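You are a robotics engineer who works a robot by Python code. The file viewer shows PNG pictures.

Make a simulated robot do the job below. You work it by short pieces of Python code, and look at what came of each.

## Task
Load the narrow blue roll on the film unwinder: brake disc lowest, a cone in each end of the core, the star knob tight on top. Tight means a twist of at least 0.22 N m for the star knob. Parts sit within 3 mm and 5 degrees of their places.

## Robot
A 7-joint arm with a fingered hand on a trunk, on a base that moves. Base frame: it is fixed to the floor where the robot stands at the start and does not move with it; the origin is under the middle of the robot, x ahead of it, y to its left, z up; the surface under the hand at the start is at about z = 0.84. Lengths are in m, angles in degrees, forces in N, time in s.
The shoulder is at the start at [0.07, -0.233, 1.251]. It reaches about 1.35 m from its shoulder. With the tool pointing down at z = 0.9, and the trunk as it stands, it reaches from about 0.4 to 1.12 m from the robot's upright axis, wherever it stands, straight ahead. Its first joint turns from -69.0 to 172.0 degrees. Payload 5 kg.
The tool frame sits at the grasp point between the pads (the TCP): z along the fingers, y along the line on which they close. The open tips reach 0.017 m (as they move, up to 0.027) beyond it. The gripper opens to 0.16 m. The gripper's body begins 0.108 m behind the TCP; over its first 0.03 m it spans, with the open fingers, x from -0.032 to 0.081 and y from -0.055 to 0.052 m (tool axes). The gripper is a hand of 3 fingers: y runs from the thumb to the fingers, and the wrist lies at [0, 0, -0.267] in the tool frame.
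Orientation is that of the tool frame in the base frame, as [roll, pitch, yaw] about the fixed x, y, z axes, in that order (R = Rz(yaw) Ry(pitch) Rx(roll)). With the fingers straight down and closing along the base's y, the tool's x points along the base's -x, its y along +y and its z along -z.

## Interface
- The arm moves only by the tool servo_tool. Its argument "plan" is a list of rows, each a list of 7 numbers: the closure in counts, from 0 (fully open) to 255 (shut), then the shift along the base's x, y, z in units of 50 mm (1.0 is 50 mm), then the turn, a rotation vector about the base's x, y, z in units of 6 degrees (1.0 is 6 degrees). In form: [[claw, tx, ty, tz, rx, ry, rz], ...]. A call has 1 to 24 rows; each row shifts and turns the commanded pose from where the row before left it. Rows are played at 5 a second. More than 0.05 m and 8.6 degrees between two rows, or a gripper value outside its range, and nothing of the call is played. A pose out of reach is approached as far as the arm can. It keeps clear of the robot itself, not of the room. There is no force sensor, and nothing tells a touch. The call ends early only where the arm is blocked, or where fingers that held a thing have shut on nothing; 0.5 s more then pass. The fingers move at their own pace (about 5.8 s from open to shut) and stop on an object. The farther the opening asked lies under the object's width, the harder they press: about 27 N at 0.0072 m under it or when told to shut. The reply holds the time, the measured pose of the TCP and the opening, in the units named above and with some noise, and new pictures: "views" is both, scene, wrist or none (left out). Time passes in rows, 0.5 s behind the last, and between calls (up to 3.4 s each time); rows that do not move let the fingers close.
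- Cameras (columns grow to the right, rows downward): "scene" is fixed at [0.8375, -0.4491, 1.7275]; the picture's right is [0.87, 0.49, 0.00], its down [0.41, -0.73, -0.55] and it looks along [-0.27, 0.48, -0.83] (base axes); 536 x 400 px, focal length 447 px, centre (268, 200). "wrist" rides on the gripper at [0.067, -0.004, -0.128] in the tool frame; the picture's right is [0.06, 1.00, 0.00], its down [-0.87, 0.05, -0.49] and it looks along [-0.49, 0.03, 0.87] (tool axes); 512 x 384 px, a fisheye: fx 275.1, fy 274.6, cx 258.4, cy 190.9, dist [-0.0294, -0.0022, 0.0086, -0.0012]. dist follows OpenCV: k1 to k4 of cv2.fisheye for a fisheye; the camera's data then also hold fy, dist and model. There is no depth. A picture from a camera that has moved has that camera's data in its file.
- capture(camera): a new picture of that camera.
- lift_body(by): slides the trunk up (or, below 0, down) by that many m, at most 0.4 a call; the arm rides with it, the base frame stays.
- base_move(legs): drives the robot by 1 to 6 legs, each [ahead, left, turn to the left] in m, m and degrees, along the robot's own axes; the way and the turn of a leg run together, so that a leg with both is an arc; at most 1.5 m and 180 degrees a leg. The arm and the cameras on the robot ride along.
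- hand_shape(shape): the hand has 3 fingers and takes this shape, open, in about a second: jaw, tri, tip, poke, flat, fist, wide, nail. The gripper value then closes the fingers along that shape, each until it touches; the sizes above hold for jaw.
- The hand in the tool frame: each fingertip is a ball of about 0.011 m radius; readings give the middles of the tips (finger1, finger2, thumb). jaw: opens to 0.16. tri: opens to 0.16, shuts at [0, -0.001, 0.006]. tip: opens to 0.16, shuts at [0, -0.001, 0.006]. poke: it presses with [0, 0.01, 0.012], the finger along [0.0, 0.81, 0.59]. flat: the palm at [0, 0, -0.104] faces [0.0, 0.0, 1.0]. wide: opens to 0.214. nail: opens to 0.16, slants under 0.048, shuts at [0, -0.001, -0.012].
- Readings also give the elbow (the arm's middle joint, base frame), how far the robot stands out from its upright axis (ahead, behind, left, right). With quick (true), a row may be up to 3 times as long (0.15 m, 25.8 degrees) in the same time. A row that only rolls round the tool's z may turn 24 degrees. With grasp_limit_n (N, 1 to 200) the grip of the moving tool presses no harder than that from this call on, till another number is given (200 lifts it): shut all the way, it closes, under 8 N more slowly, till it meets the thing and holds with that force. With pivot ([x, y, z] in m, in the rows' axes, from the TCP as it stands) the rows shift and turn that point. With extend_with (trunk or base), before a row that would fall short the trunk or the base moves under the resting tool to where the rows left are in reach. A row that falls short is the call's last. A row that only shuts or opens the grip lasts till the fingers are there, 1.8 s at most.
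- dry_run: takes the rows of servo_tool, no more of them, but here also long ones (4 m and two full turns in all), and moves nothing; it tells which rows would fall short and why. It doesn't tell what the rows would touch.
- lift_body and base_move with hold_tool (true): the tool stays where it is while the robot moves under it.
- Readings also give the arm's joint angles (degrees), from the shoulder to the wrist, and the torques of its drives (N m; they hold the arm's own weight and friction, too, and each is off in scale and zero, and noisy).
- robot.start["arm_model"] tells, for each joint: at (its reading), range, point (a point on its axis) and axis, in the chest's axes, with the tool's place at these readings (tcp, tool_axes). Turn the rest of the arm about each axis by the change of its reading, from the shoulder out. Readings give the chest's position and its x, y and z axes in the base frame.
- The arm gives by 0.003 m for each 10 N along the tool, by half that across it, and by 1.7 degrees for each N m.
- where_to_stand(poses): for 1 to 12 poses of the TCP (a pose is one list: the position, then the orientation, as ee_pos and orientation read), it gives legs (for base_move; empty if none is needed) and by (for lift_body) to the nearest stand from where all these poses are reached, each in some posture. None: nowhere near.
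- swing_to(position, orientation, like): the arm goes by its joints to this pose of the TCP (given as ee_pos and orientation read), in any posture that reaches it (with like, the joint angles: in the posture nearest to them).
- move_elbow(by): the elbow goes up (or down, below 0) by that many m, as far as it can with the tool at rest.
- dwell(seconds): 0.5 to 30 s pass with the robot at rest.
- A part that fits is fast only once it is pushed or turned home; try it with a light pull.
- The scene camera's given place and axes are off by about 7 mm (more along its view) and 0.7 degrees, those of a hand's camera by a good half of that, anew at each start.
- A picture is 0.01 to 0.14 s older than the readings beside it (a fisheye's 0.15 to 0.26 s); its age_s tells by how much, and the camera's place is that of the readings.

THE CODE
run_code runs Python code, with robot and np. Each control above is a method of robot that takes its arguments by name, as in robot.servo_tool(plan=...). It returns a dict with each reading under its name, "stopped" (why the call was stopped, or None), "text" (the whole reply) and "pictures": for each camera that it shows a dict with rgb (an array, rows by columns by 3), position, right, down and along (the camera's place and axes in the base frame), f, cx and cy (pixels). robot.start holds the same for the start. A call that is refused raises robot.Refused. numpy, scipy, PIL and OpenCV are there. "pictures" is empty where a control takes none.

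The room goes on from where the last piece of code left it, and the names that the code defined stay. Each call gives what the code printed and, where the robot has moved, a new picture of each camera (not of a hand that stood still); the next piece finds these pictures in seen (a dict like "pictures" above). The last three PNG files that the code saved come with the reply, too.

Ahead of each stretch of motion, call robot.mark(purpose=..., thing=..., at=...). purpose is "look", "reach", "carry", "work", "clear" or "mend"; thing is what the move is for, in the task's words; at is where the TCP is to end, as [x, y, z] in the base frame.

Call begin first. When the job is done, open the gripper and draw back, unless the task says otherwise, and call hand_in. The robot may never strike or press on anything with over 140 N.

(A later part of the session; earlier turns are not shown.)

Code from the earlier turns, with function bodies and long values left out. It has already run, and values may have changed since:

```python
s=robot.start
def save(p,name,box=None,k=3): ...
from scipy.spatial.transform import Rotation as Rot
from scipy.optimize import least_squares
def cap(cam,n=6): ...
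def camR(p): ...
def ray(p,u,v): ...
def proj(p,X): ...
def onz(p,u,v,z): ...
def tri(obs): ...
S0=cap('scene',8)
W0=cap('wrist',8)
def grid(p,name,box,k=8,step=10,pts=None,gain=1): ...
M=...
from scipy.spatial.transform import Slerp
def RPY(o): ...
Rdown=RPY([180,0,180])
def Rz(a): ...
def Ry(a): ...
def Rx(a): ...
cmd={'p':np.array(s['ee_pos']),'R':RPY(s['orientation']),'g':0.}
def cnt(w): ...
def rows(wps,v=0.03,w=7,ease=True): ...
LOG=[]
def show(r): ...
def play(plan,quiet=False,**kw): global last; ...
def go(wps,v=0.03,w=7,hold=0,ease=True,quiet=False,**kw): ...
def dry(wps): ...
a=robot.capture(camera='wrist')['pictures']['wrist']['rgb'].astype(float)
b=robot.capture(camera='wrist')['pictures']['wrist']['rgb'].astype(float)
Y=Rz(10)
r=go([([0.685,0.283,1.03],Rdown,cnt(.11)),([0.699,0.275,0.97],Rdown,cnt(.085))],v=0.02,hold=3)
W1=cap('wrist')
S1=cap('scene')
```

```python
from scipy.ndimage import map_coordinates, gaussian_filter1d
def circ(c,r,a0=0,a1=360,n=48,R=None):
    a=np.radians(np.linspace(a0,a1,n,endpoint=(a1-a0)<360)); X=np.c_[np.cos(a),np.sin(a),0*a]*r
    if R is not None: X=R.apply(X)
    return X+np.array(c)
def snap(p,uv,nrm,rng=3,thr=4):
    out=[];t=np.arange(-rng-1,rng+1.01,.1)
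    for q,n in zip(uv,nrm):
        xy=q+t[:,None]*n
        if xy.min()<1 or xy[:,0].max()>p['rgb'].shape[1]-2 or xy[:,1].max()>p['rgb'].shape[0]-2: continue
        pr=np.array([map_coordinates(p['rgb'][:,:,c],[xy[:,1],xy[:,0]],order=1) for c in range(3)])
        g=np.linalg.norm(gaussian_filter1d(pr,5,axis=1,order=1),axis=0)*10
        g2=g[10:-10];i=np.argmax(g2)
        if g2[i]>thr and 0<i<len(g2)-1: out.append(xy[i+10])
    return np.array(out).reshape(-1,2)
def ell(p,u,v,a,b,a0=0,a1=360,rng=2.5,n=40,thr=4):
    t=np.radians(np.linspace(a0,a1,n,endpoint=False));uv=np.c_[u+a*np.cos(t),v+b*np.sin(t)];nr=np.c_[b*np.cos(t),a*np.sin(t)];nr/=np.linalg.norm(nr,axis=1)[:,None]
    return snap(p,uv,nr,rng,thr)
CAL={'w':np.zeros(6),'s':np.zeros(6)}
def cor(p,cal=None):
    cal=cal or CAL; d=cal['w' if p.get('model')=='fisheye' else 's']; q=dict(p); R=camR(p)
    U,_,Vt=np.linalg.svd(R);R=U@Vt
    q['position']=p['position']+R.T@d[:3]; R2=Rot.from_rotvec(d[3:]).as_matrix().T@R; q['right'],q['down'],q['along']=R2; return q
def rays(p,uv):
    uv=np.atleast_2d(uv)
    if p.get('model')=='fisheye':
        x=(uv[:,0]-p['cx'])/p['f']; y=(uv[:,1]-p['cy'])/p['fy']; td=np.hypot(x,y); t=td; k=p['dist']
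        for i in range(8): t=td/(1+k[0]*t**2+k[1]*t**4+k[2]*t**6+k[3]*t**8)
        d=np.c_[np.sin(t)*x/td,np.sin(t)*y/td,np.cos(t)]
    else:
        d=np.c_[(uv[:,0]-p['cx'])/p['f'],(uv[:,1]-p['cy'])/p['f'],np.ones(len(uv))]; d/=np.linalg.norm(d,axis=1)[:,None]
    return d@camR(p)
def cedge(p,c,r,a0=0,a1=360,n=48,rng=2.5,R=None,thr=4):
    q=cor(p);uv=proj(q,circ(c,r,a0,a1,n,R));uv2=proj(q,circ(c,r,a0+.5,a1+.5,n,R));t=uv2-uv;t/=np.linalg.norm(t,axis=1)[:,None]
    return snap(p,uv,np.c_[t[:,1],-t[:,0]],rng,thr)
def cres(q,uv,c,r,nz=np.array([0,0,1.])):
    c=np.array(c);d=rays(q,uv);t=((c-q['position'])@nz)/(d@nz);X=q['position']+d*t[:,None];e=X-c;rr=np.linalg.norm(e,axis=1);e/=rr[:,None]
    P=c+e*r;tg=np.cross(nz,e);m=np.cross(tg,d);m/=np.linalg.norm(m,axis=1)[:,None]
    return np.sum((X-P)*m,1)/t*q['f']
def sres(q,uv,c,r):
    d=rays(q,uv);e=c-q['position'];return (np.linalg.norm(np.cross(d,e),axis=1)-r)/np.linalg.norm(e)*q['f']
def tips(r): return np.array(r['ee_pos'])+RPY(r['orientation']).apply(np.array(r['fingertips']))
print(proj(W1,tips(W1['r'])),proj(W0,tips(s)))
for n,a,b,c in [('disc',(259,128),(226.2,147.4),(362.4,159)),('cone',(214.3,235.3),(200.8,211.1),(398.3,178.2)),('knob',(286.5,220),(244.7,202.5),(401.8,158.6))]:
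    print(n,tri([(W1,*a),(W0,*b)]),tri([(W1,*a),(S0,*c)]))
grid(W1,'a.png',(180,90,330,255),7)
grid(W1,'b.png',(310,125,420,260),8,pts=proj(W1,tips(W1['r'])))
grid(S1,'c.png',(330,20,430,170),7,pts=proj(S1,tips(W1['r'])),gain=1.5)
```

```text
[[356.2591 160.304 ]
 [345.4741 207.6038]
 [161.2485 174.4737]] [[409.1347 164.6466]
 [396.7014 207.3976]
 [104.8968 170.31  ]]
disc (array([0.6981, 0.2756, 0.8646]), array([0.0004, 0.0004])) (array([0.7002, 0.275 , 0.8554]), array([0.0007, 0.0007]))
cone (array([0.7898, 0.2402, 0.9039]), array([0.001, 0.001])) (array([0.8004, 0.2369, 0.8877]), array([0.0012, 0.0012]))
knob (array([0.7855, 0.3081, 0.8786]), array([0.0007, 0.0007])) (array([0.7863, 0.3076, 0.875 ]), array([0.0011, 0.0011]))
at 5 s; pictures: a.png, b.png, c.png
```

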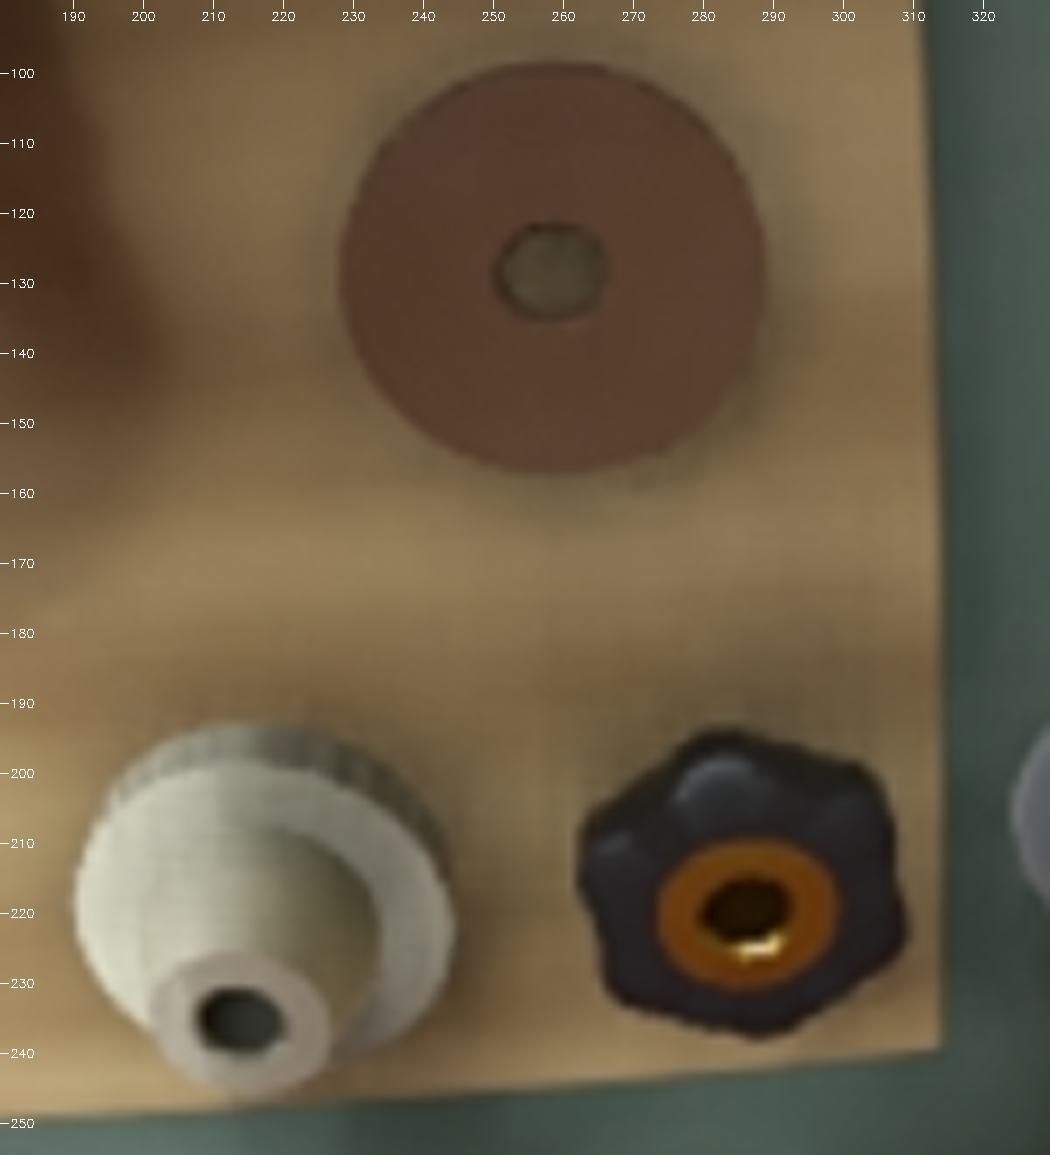

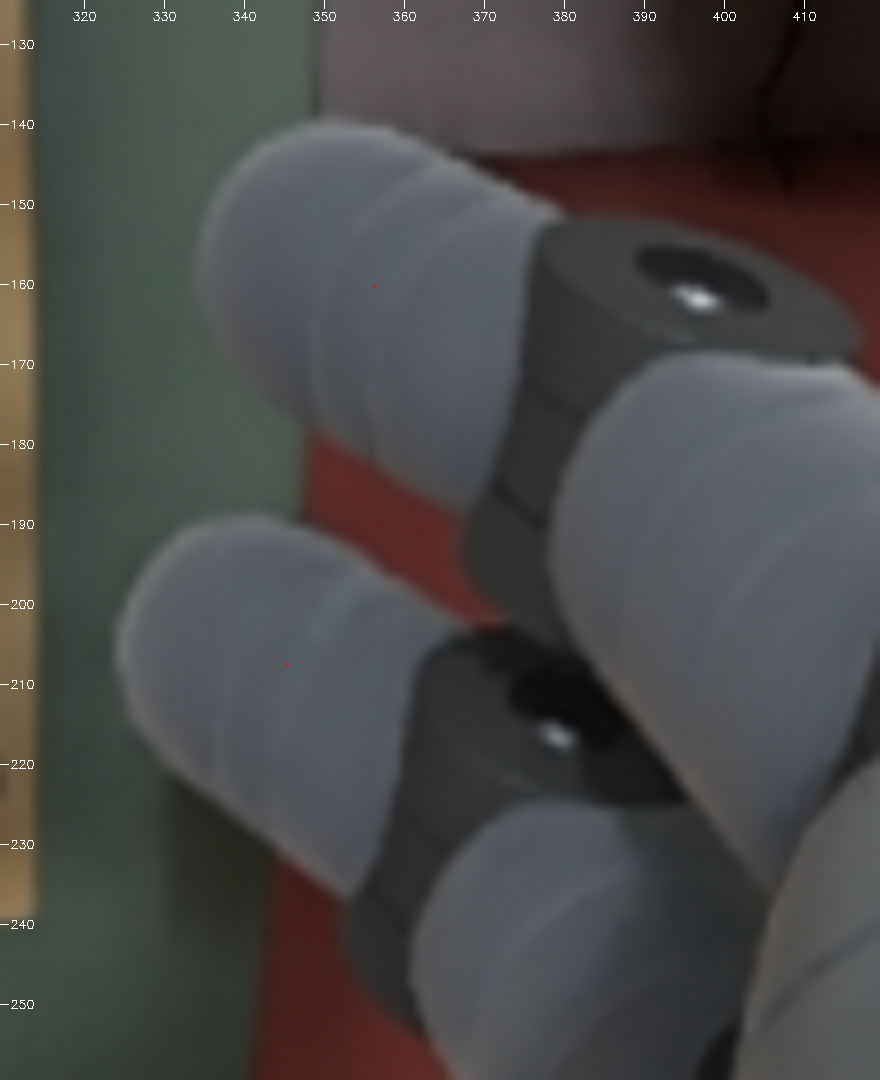

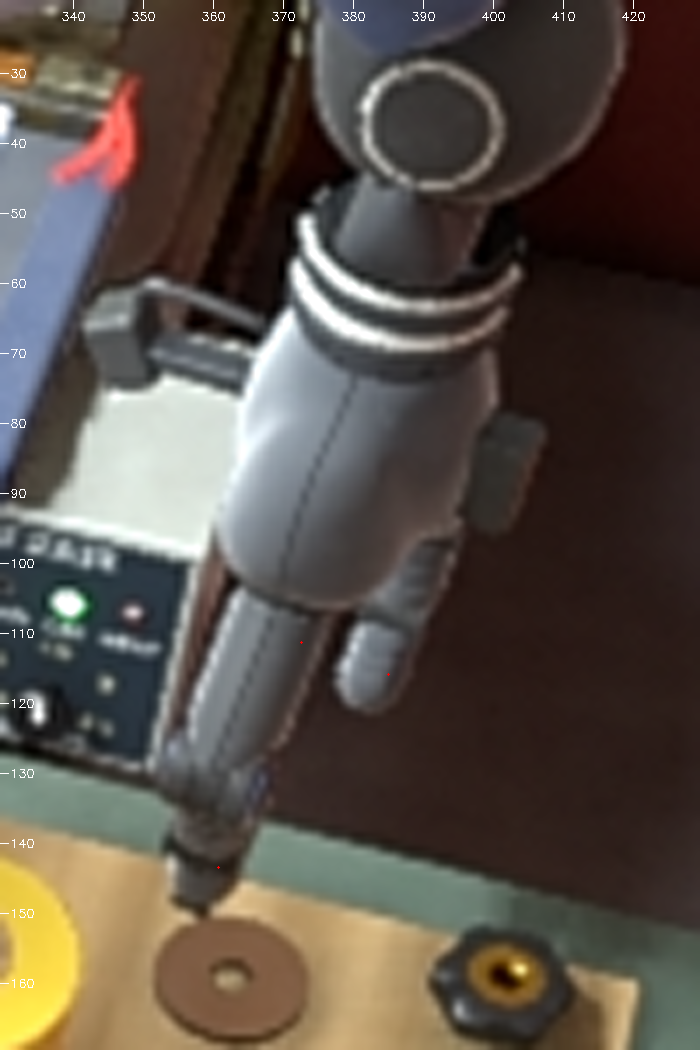

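```python
C={'disc':[.700,.275,.855,.028],'cAtop':[.800,.237,.888,.0128],'cAfl':[.800,.237,.862,.029],'ring':[.786,.3076,.875,.0133],'yel':[.6327,.153,.9615,.045],'yelin':[.6327,.153,.9615,.019],'plate':[.702,-.016,.872,.082]}
PT={'c1':[.8277,.348,.852],'c2':[.518,.2954,.85]}
OBS=[] # (kind,name,picture,uv,weight)
def fit1(p,uv,z,c0):
    q=cor(p);o=least_squares(lambda x:cres(q,uv,[x[0],x[1],z],x[2]),[c0[0],c0[1],c0[3]],loss='soft_l1',f_scale=.3,x_scale=.001);return o.x
def addc(name,p,a0=0,a1=360,rng=3,n=48):
    c=C[name];uv=cedge(p,c[:3],c[3],a0,a1,n,rng);x=fit1(p,uv,c[2],c)
    uv=cedge(p,[x[0],x[1],c[2]],x[2],a0,a1,n,1.2);x=fit1(p,uv,c[2],c);e=cres(cor(p),uv,[x[0],x[1],c[2]],x[2]);uv=uv[abs(e)<.6]
    OBS.append(('c',name,p,uv,1));print(name,len(uv),x,e.std().round(2));return uv
def addtips(p,which=(0,1,2)):
    T=tips(p['r']);q=cor(p)
    for i in which:
        u,v=proj(q,T[i])[0];rad=.011/np.linalg.norm(T[i]-q['position'])*q['f']
        a0,a1=((130,280) if i<2 else (-110,30))
        uv=ell(p,u-(2 if not CAL['w'].any() else 0),v,rad,rad,a0,a1,4,24)
        OBS.append(('t',i,p,uv,1))
for p in (W0,W1,S0):
    addc('disc',p,*((0,360) if p is W1 else (-120,100) if p is W0 else (-10,210)));addc('ring',p);addc('yelin',p);addc('yel',p)
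addc('cAtop',W1);addc('cAtop',S0,-150,90);addc('cAfl',W1,30,270);addc('plate',S0,0,200);addc('plate',W0,170,320)
for nme,p,u in [('c1',S0,(420.8,159.5)),('c1',W0,(267.3,216.7)),('c1',W1,(314.2,239.3)),('c2',S0,(301,129.3)),('c2',W0,(245.3,29.3))]: OBS.append(('p',nme,p,np.array([u]),1))
addtips(W0);addtips(W1)
def allpts(p): return np.vstack([o[3] for o in OBS if o[2] is p])
grid(W0,'a.png',(0,60,450,250),3,50,allpts(W0));grid(W1,'b.png',(0,0,400,260),3,50,allpts(W1));grid(S0,'c.png',(260,120,430,300),6,10,allpts(S0))
```

```text
disc 48 [0.7029 0.2749 0.0283] 0.18
ring 48 [0.7885 0.3084 0.0131] 0.15
yelin 48 [0.6333 0.152  0.0189] 0.12
yel 44 [0.6327 0.1528 0.0447] 0.35
disc 42 [0.7017 0.2751 0.0286] 0.39
ring 48 [0.7877 0.3083 0.013 ] 0.14
yelin 48 [0.6326 0.1514 0.0193] 0.23
yel 33 [0.6328 0.1528 0.045 ] 0.33
disc 48 [0.7004 0.2751 0.0278] 0.15
ring 23 [0.7814 0.3128 0.0144] 0.58
yelin 48 [0.6328 0.153  0.0181] 0.13
yel 44 [0.633  0.1514 0.0438] 0.29
cAtop 39 [0.8026 0.2371 0.0131] 0.33
cAtop 38 [0.8033 0.2385 0.0096] 0.37
cAfl 46 [0.8037 0.2368 0.0292] 0.26
plate 46 [ 0.7031 -0.0173  0.0818] 0.22
plate 44 [ 0.699  -0.0112  0.0825] 0.27
at 5 s; pictures: a.png, b.png, c.png
```

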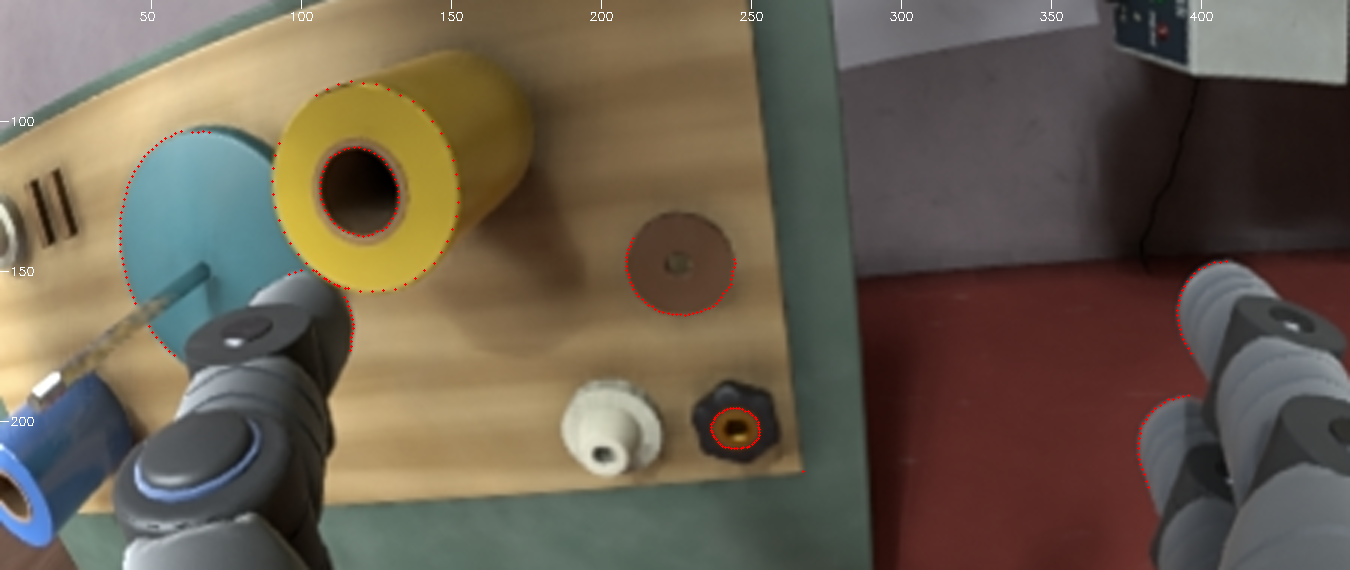

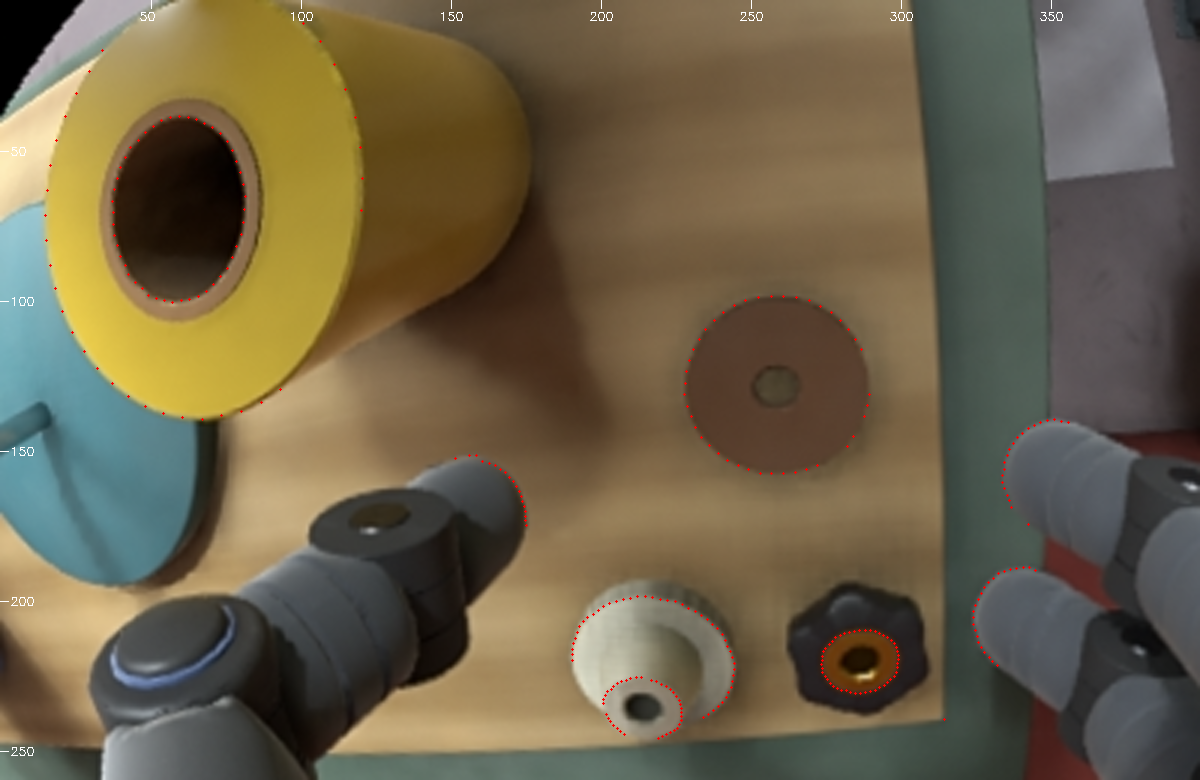

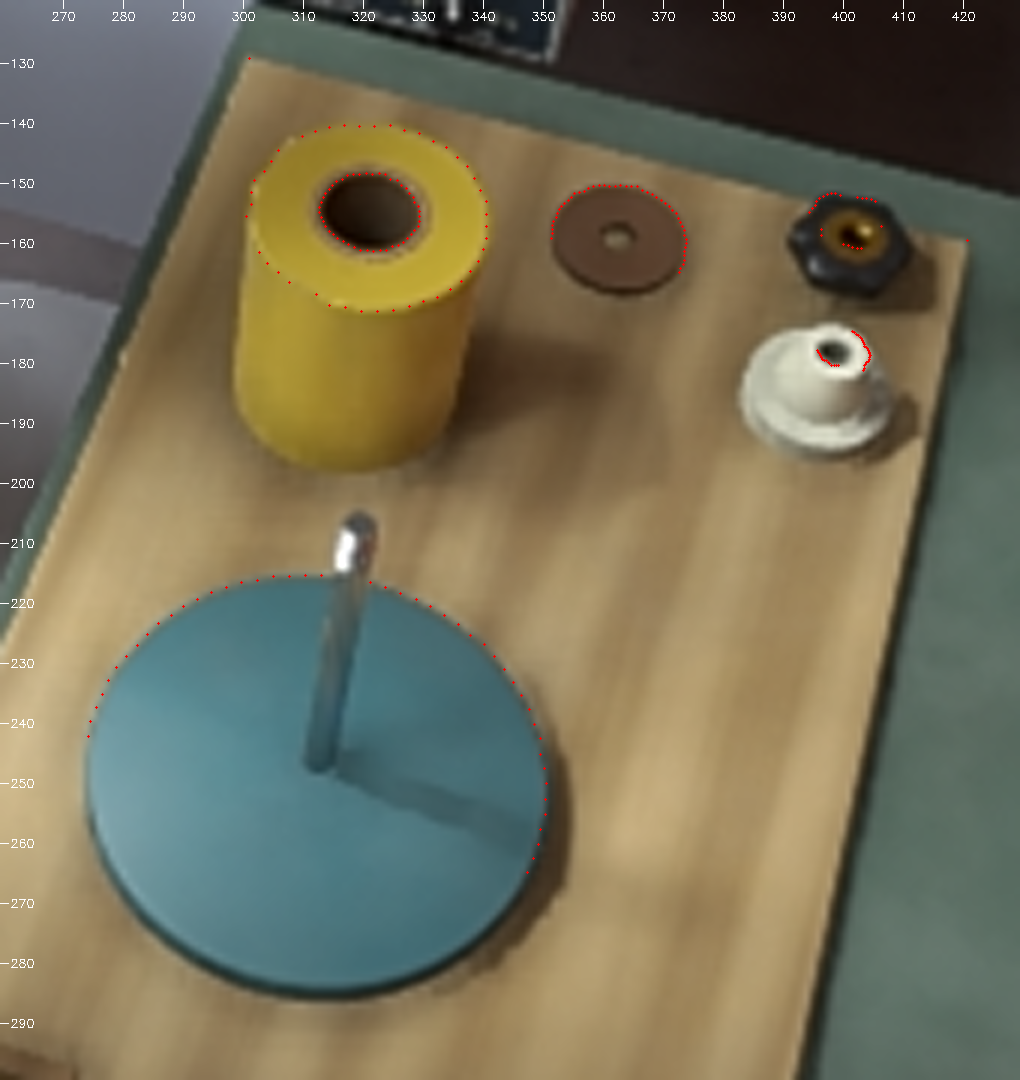

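```python
OBS=[o for o in OBS if not(o[0]=='c' and o[1] in('ring','cAtop') and o[2] is S0)]
OBS+=[('m','ring',S0,np.array([[401.8,158.6]]),1),('m','cAtop',S0,np.array([[398.3,178.2]]),1),('m','cAtop',W0,np.array([[201.0,211.1]]),1),('m','plate',S0,np.array([[312.8,246.3]]),.5),('m','plate',W0,np.array([[67,149.7]]),.5)]
def BA(verbose=True):
    cn=[k for k in C if any(o[1]==k for o in OBS)];pn=list(PT)
    pics=[];[pics.append(o[2]) for o in OBS if o[2].get('model')=='fisheye' and not any(o[2] is q for q in pics)]
    ix=[next((i for i,q in enumerate(pics) if q is o[2]),None) for o in OBS]
    x0=np.r_[CAL['w'],CAL['s'],.011,.0115,np.ravel([C[k] for k in cn]),np.ravel([PT[k] for k in pn]),np.zeros(6*len(pics))]
    def un(x):
        c=dict(zip(cn,x[14:14+4*len(cn)].reshape(-1,4)));i=14+4*len(cn);p=dict(zip(pn,x[i:i+3*len(pn)].reshape(-1,3)));i+=3*len(pn)
        return {'w':x[:6],'s':x[6:12]},c,p,x[i:].reshape(-1,6)
    def f(x,parts=False):
        cal,c,pt,dp=un(x);out=[]
        Q=[cor(p,{'w':cal['w']+d}) for p,d in zip(pics,dp)];qs=cor(S0,cal)
        for (kind,n,p,uv,w),i in zip(OBS,ix):
            q=qs if i is None else Q[i]
            if kind=='c':
                e=cres(q,uv,c[n][:3],c[n][3]);e=(e-.7*e.mean())/.3*np.sqrt(12/len(e))
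            elif kind=='m': e=(proj(q,c[n][:3])-uv).ravel()/.3
            elif kind=='p': e=(proj(q,pt[n])-uv).ravel()/.5
            elif kind=='k': e=(proj(q,np.array(n))-uv).ravel()/.5
            elif kind=='t': e=sres(q,uv,tips(p['r'])[n],x[12+(n==2)])/.6*np.sqrt(5/len(uv))
            out.append(e*w)
        if parts: return out
        return np.r_[np.concatenate(out),x[:3]/.003,x[3:6]/.006,x[6:9]/.007,x[9:12]/.01,(x[12]-.011)/.0005,(x[13]-.0115)/.001,(dp/np.array([.0003]*3+[.0007]*3)).ravel()]
    o=least_squares(f,x0,x_scale=.001,loss='soft_l1',f_scale=1.5)
    cal,c,pt,dp=un(o.x);CAL.update(cal);C.update(c);PT.update(pt)
    sd=np.sqrt(np.diag(np.linalg.pinv(o.jac.T@o.jac)));_,sc,sp,_=un(sd)
    print('w',cal['w'][:3]*1e3,np.degrees(cal['w'][3:]),'sd',sd[:3]*1e3,np.degrees(sd[3:6]));print('s',cal['s'][:3]*1e3,np.degrees(cal['s'][3:]),'tipr',o.x[12:14],'cost',o.cost)
    for k in cn: print(k,c[k],'sd',sc[k]*1e3)
    for k in pn: print(k,pt[k],'sd',sp[k]*1e3)
    if verbose: print([(ob[0],ob[1],round(float((e**2).sum()),1)) for ob,e in zip(OBS,f(o.x,True))])
BA()
```

```text
w [2.0931 0.558  2.3658] [-0.0029  0.1899 -0.3193] sd [0.5061 0.4233 0.5693] [0.0989 0.1057 0.1402]
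s [  5.634    3.013  -13.0038] [ 0.164  -0.2265  0.0277] tipr [0.0105 0.0111] cost 72.57672851781811
disc [0.703  0.2782 0.8552 0.0283] sd [0.5344 0.4225 1.4671 0.274 ]
cAtop [0.8043 0.2407 0.8865 0.013 ] sd [0.9615 0.376  1.3441 0.333 ]
cAfl [0.7341 0.2539 0.9582 0.0172] sd [0.2599 0.2634 0.2077 0.2093]
ring [0.7896 0.3119 0.8731 0.013 ] sd [0.8433 0.4158 1.3163 0.2773]
yel [0.6351 0.1554 0.9598 0.0449] sd [0.4066 0.5544 0.9614 0.2456]
yelin [0.635  0.1557 0.9619 0.0189] sd [0.4004 0.5514 0.9438 0.1924]
plate [ 0.705  -0.0134  0.8645  0.0837] sd [0.9353 1.0859 1.6589 0.6925]
c1 [0.831  0.3526 0.8504] sd [1.4083 0.8377 1.9448]
c2 [0.5194 0.2972 0.8488] sd [0.8127 0.963  2.7296]
[('c', 'disc', 6.8), ('c', 'ring', 3.5), ('c', 'yelin', 2.4), ('c', 'yel', 10.7), ('c', 'disc', 12.3), ('c', 'ring', 2.9), ('c', 'yelin', 7.3), ('c', 'yel', 6.2), ('c', 'disc', 4.0), ('c', 'yelin', 3.3), ('c', 'yel', 8.0), ('c', 'cAtop', 5.0), ('c', 'cAfl', 7.2), ('c', 'plate', 3.2), ('c', 'plate', 5.3), ('p', 'c1', 0.0), ('p', 'c1', 0.2), ('p', 'c1', 0.1), ('p', 'c2', 0.0), ('p', 'c2', 0.0), ('t', 0, 5.1), ('t', 1, 8.4), ('t', 2, 3.5), ('t', 0, 1.3), ('t', 1, 3.2), ('t', 2, 2.0), ('m', 'ring', 0.0), ('m', 'cAtop', 2.0), ('m', 'cAtop', 3.5), ('m', 'plate', 7.1), ('m', 'plate', 36.1)]
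at 5 s; pictures: none, as the robot has not moved
```

```python
C['cAfl']=[.8043,.2407,.862,.029];OBS=[o for o in OBS if o[1]!='cAfl' and not(o[0]=='m' and o[1]=='plate')]
r=go([([0.7035,0.2772,0.885],Rdown,cnt(.061))],v=0.016,hold=2)
W2=cap('wrist');W2['r']=r;S2=cap('scene');S2['r']=r
addc('disc',W2,-100,100);addc('ring',W2);addc('cAtop',W2);addtips(W2)
grid(W2,'a.png',(100,60,420,320),4,20,allpts(W2));grid(S2,'b.png',(320,90,420,200),9,10,proj(cor(S2),tips(r)))
```

```text
t 7.2 pos [0.7012, 0.2769, 0.8871] ori [180.0, 0.0, 179.9] w 0.0618 stop None
  err mm [-2.3 -0.3  2.1] deg [-0.  -0.  -0.1]
  q [109.5, -9.4, -116.4, 85.6, -61.7, 21.2, 95.9] tau [50.44, 6.21, 12.18, -8.29, -0.14, -0.32, -0.22]
  tips [[0.0147, 0.0363, -0.0021], [-0.0148, 0.0367, -0.0014], [0.0001, -0.0375, -0.0045]] elbow [0.5931, -0.1069, 1.4223] chest [0.0073, -0.0006, 1.2501]
disc 44 [0.7029 0.2793 0.0281] 0.32
ring 48 [0.7886 0.313  0.013 ] 0.12
cAtop 41 [0.8032 0.2419 0.013 ] 0.23
at 7 s; pictures: scene, wrist, a.png, b.png
```

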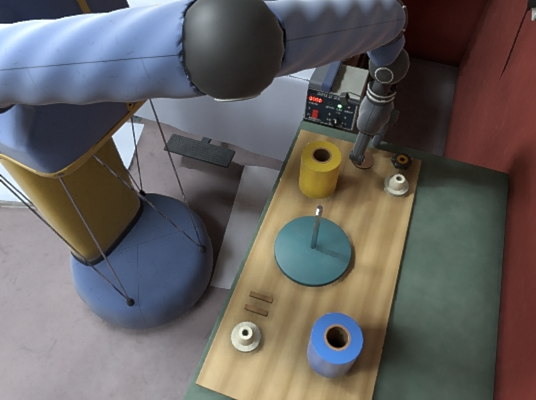

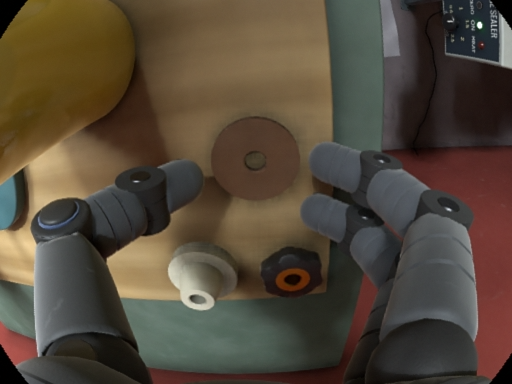

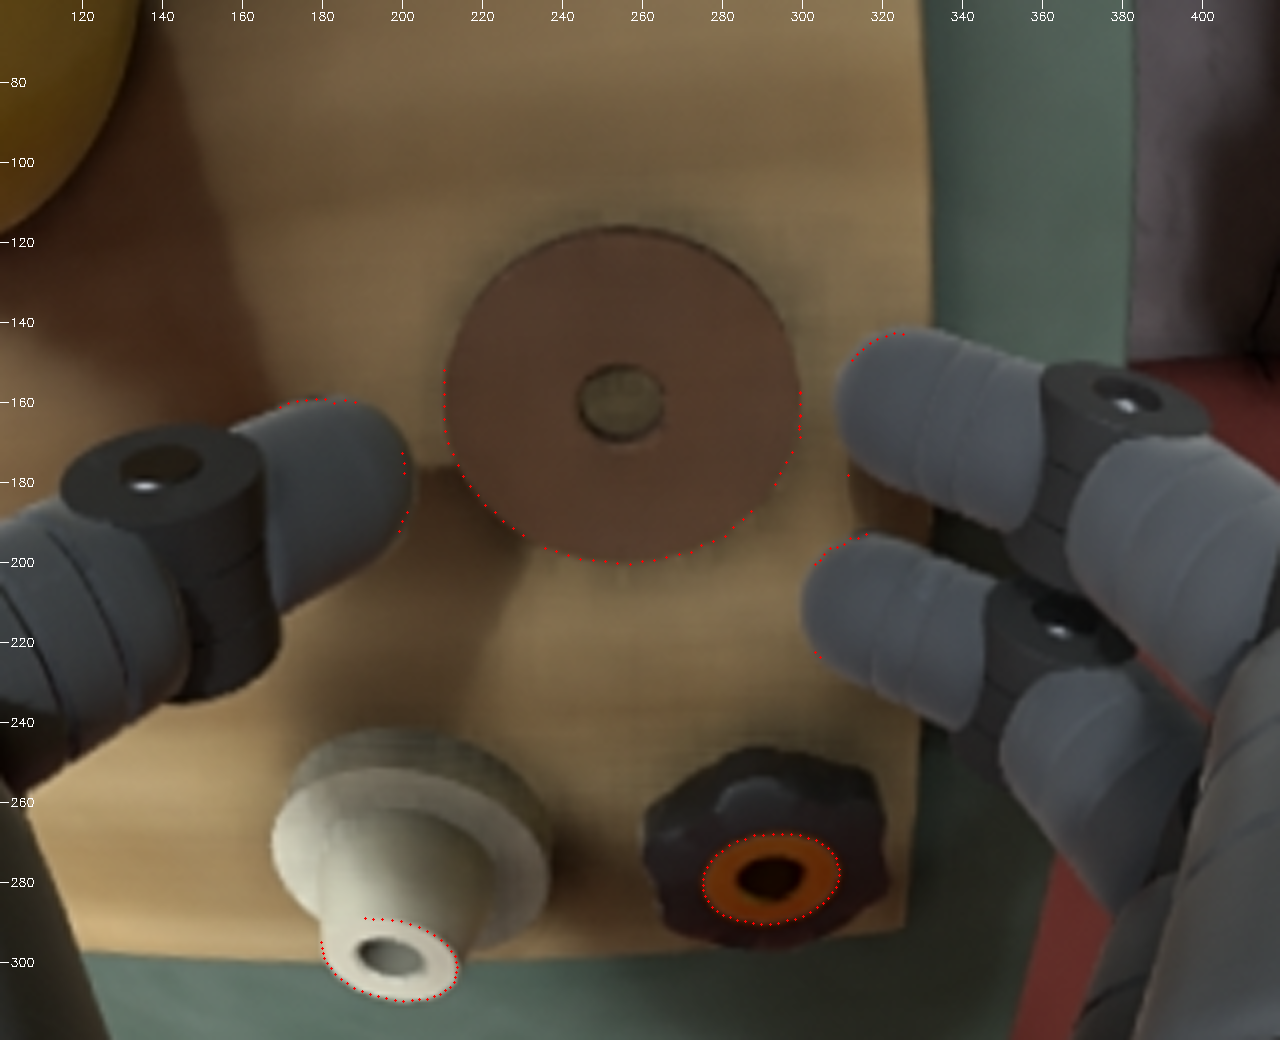

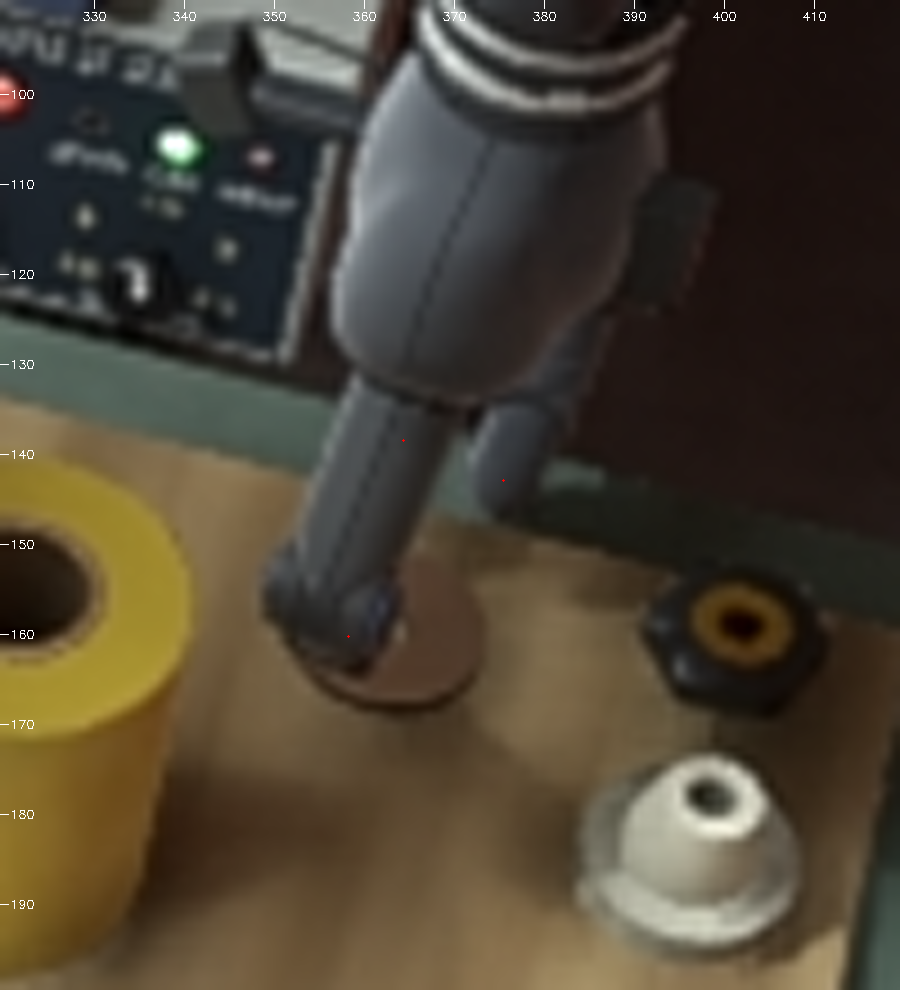

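```python
OBS=[o for o in OBS if not(o[0]=='t' and o[2] is W2)]
OBS+=[('p','c1',W2,np.array([[325.8,291.8]]),1)]
BA()
q=cor(W2);T=tips(W2['r'])
pts=np.vstack([proj(q,T),proj(q,circ(C['disc'][:3],.028)),proj(q,circ(C['disc'][:3]-np.array([0,0,.003]),.028,100,260)),proj(q,circ(C['disc'][:3],.007,n=16))])
grid(W2,'a.png',(140,105,380,250),6,20,pts,gain=1.6)
cA=C['cAtop'][:2]
pts=np.vstack([proj(q,circ([*cA,z],rr)) for z,rr in [(.851,.029),(.863,.029),(.863,.0187),(.887,.013),(.887,.0068)]]+[proj(q,circ([*C['ring'][:2],z],rr)) for z,rr in [(.873,.0065),(.871,.025)]])
grid(W2,'b.png',(160,230,330,320),8,10,pts,gain=1.3)
grid(W2,'c.png',(250,235,335,305),12,10,None,gain=3.5)
```

```text
w [1.4452 0.5567 2.4389] [-0.0143  0.3012 -0.2626] sd [0.4709 0.3622 0.566 ] [0.0945 0.098  0.1389]
s [  5.8205   2.6713 -14.9041] [ 0.114  -0.2394  0.0056] tipr [0.0105 0.0112] cost 67.45675131006615
disc [0.7032 0.2785 0.8546 0.0283] sd [0.4862 0.393  1.282  0.2195]
cAtop [0.8048 0.2409 0.8855 0.0131] sd [0.702  0.3473 0.9604 0.2141]
ring [0.7903 0.3124 0.8719 0.0131] sd [0.6565 0.3748 0.9787 0.1919]
yel [0.6352 0.1555 0.9593 0.0449] sd [0.3991 0.5323 0.893  0.24  ]
yelin [0.6351 0.1558 0.9614 0.0189] sd [0.394  0.53   0.8788 0.1913]
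plate [ 0.7053 -0.0134  0.8627  0.0839] sd [0.9227 0.9964 1.5224 0.6892]
c1 [0.8314 0.3532 0.85  ] sd [1.2444 0.7067 1.4778]
c2 [0.5193 0.2976 0.8478] sd [0.8054 0.9516 2.6558]
[('c', 'disc', 6.3), ('c', 'ring', 4.1), ('c', 'yelin', 2.5), ('c', 'yel', 10.4), ('c', 'disc', 14.4), ('c', 'ring', 3.4), ('c', 'yelin', 7.6), ('c', 'yel', 5.8), ('c', 'disc', 4.0), ('c', 'yelin', 3.3), ('c', 'yel', 7.7), ('c', 'cAtop', 5.7), ('c', 'plate', 2.9), ('c', 'plate', 5.0), ('p', 'c1', 0.0), ('p', 'c1', 0.3), ('p', 'c1', 0.2), ('p', 'c2', 0.0), ('p', 'c2', 0.0), ('t', 0, 4.3), ('t', 1, 9.6), ('t', 2, 3.1), ('t', 0, 1.5), ('t', 1, 3.3), ('t', 2, 1.5), ('m', 'ring', 0.4), ('m', 'cAtop', 1.3), ('m', 'cAtop', 3.7), ('c', 'disc', 6.3), ('c', 'ring', 3.0), ('c', 'cAtop', 3.5), ('p', 'c1', 0.0)]
at 7 s; pictures: a.png, b.png, c.png
```

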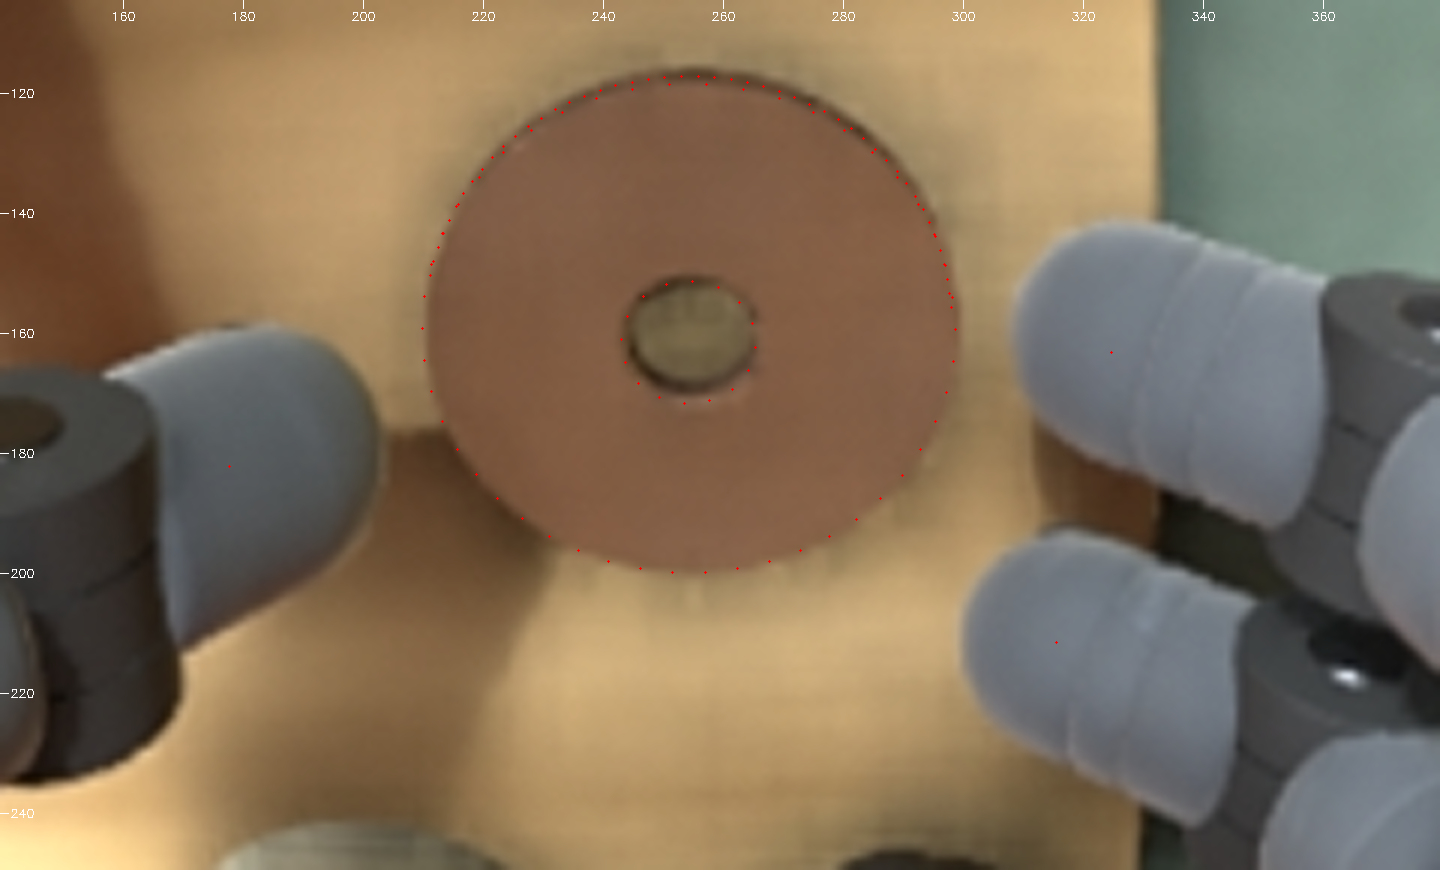

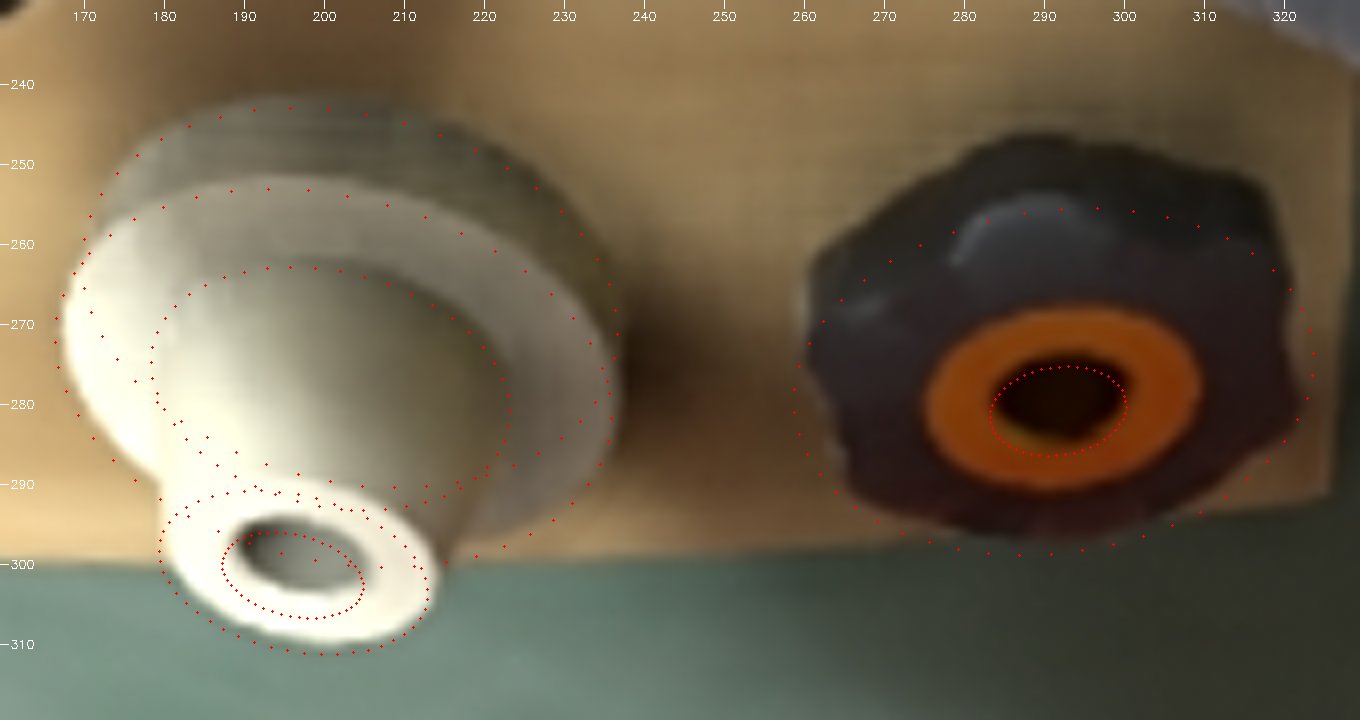

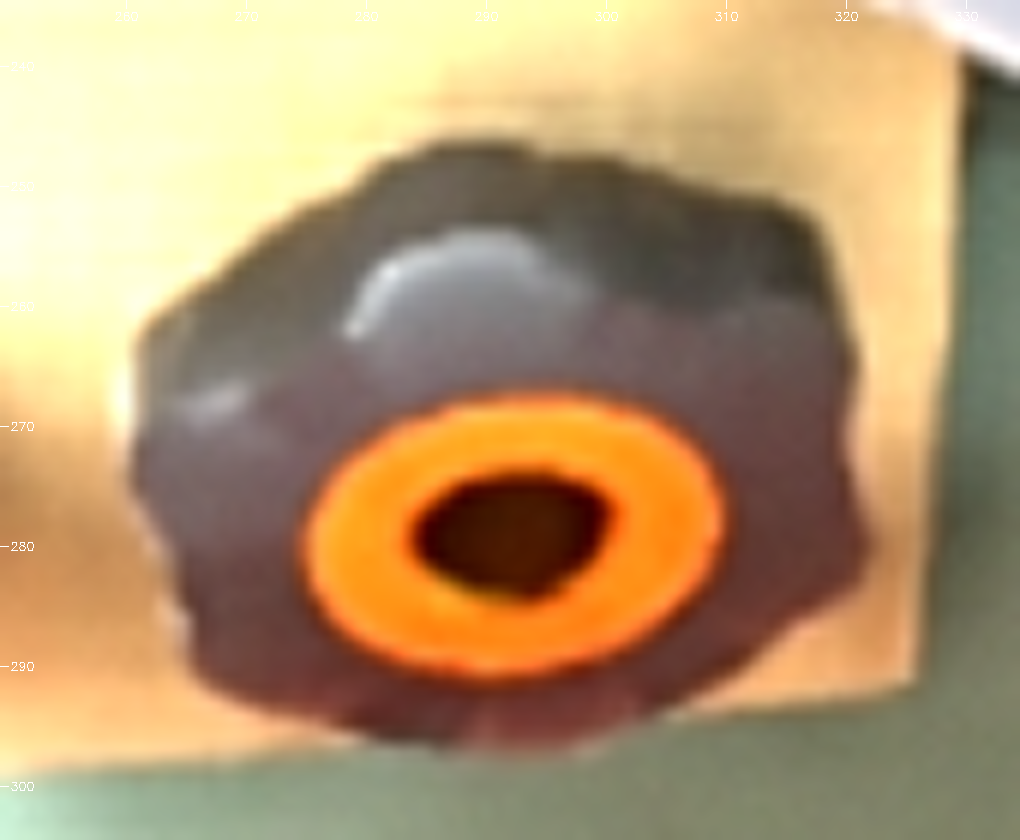

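```python
r=go([([0.7055,0.2781,0.866],None,None),([0.7055,0.2781,0.8555],None,None)],v=0.006,hold=1)
W3=cap('wrist');W3['r']=r
q=cor(W3);grid(W3,'a.png',(140,115,380,260),6,20,np.vstack([proj(q,tips(r)),proj(q,circ(C['disc'][:3],.028))]),gain=1.6)
```

```text
t 8.9 pos [0.7031, 0.2771, 0.8581] ori [-179.8, 0.0, -180.0] w 0.0594 stop None
  err mm [-2.4 -1.   2.6] deg [-0.2 -0.   0. ]
  q [107.4, -10.0, -117.4, 84.6, -61.3, 19.6, 95.4] tau [47.82, 3.09, 11.43, -6.97, 0.36, -0.04, -0.05]
  tips [[0.015, 0.04, -0.0024], [-0.0142, 0.0403, -0.0014], [0.0004, -0.0416, -0.0047]] elbow [0.5987, -0.1035, 1.3963] chest [0.0058, -0.0011, 1.2507]
at 9 s; pictures: scene, wrist, a.png
```

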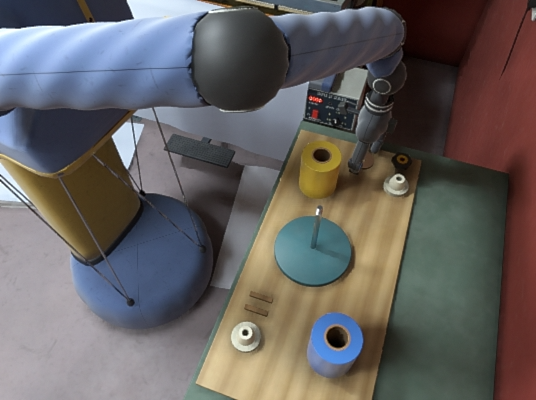

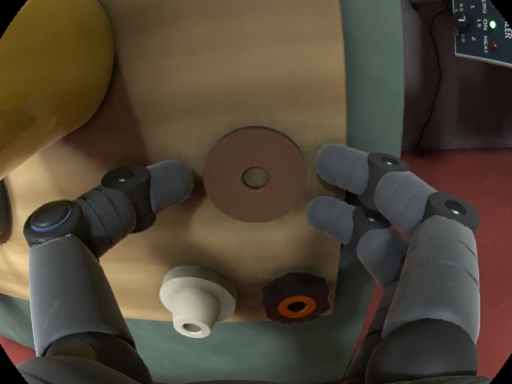

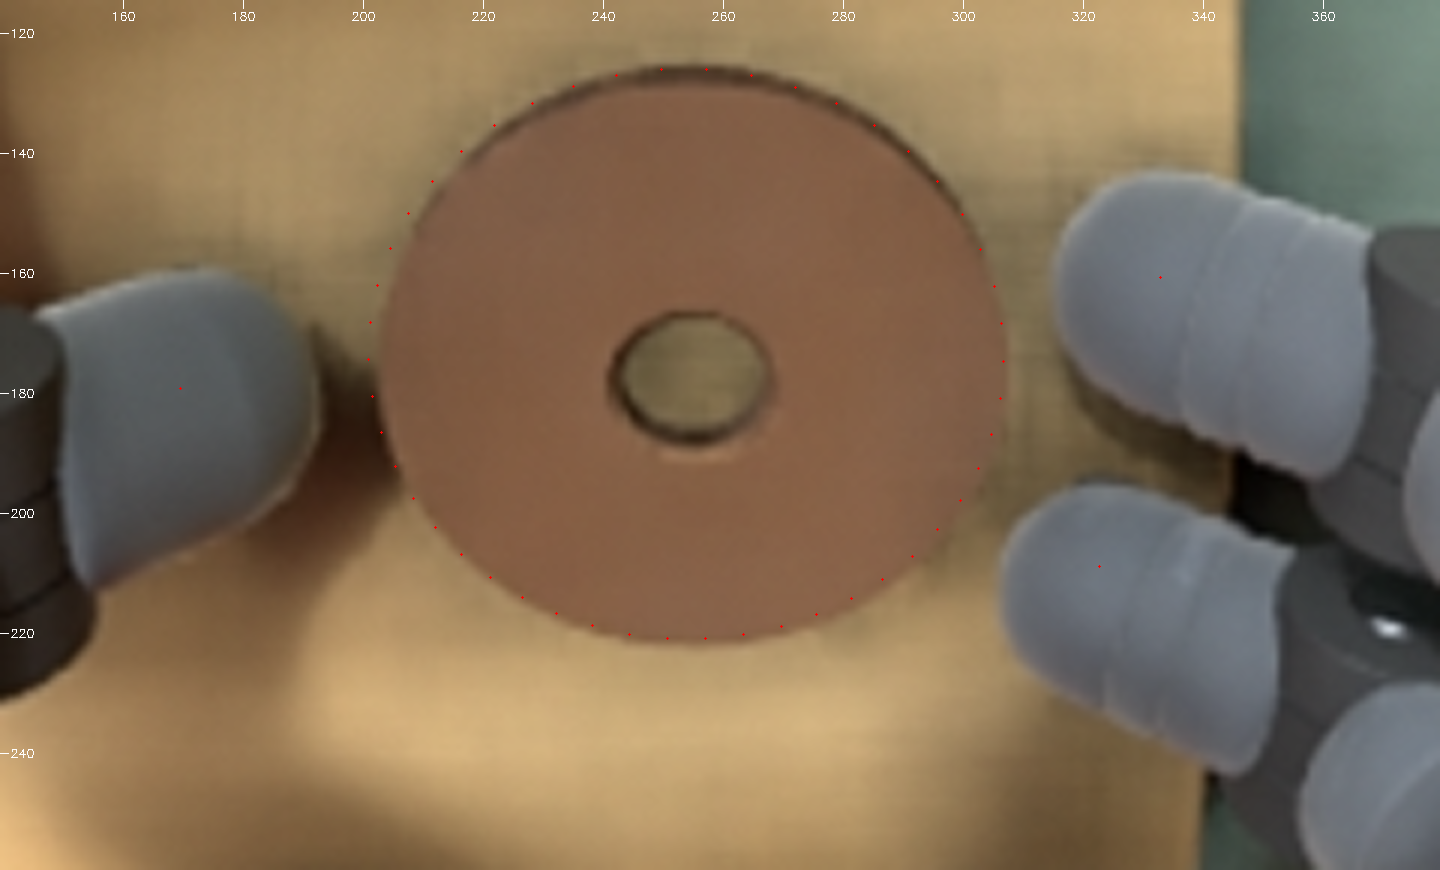

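```python
r=go([([0.7058,0.2784,0.8485],None,cnt(.051))],v=0.002,hold=3,ease=False,grasp_limit_n=5)
W4=cap('wrist');W4['r']=r
q=cor(W4);grid(W4,'a.png',(140,115,380,260),6,20,np.vstack([proj(q,tips(r)),proj(q,circ(C['disc'][:3],.028))]),gain=1.6)
print(tips(r),tips(W3['r']))
```

```text
t 10.8 pos [0.702, 0.282, 0.855] ori [179.1, -0.2, -179.8] w 0.0555 stop None
  err mm [-3.8  3.6  6.5] deg [0.9 0.2 0.2]
  q [106.8, -9.5, -117.3, 84.7, -60.4, 18.9, 95.2] tau [45.14, 7.21, 6.88, -7.8, -1.9, -0.71, 0.0]
  tips [[0.0148, 0.0365, -0.0059], [-0.0149, 0.0367, -0.0059], [-0.0009, -0.0361, -0.0099]] elbow [0.6013, -0.1086, 1.3948] chest [0.0056, -0.0007, 1.2514]
[[0.6871 0.3184 0.8615]
 [0.7168 0.3187 0.8614]
 [0.7031 0.2458 0.8643]] [[0.6881 0.3171 0.8604]
 [0.7173 0.3174 0.8594]
 [0.7027 0.2355 0.8629]]
at 11 s; pictures: scene, wrist, a.png
```

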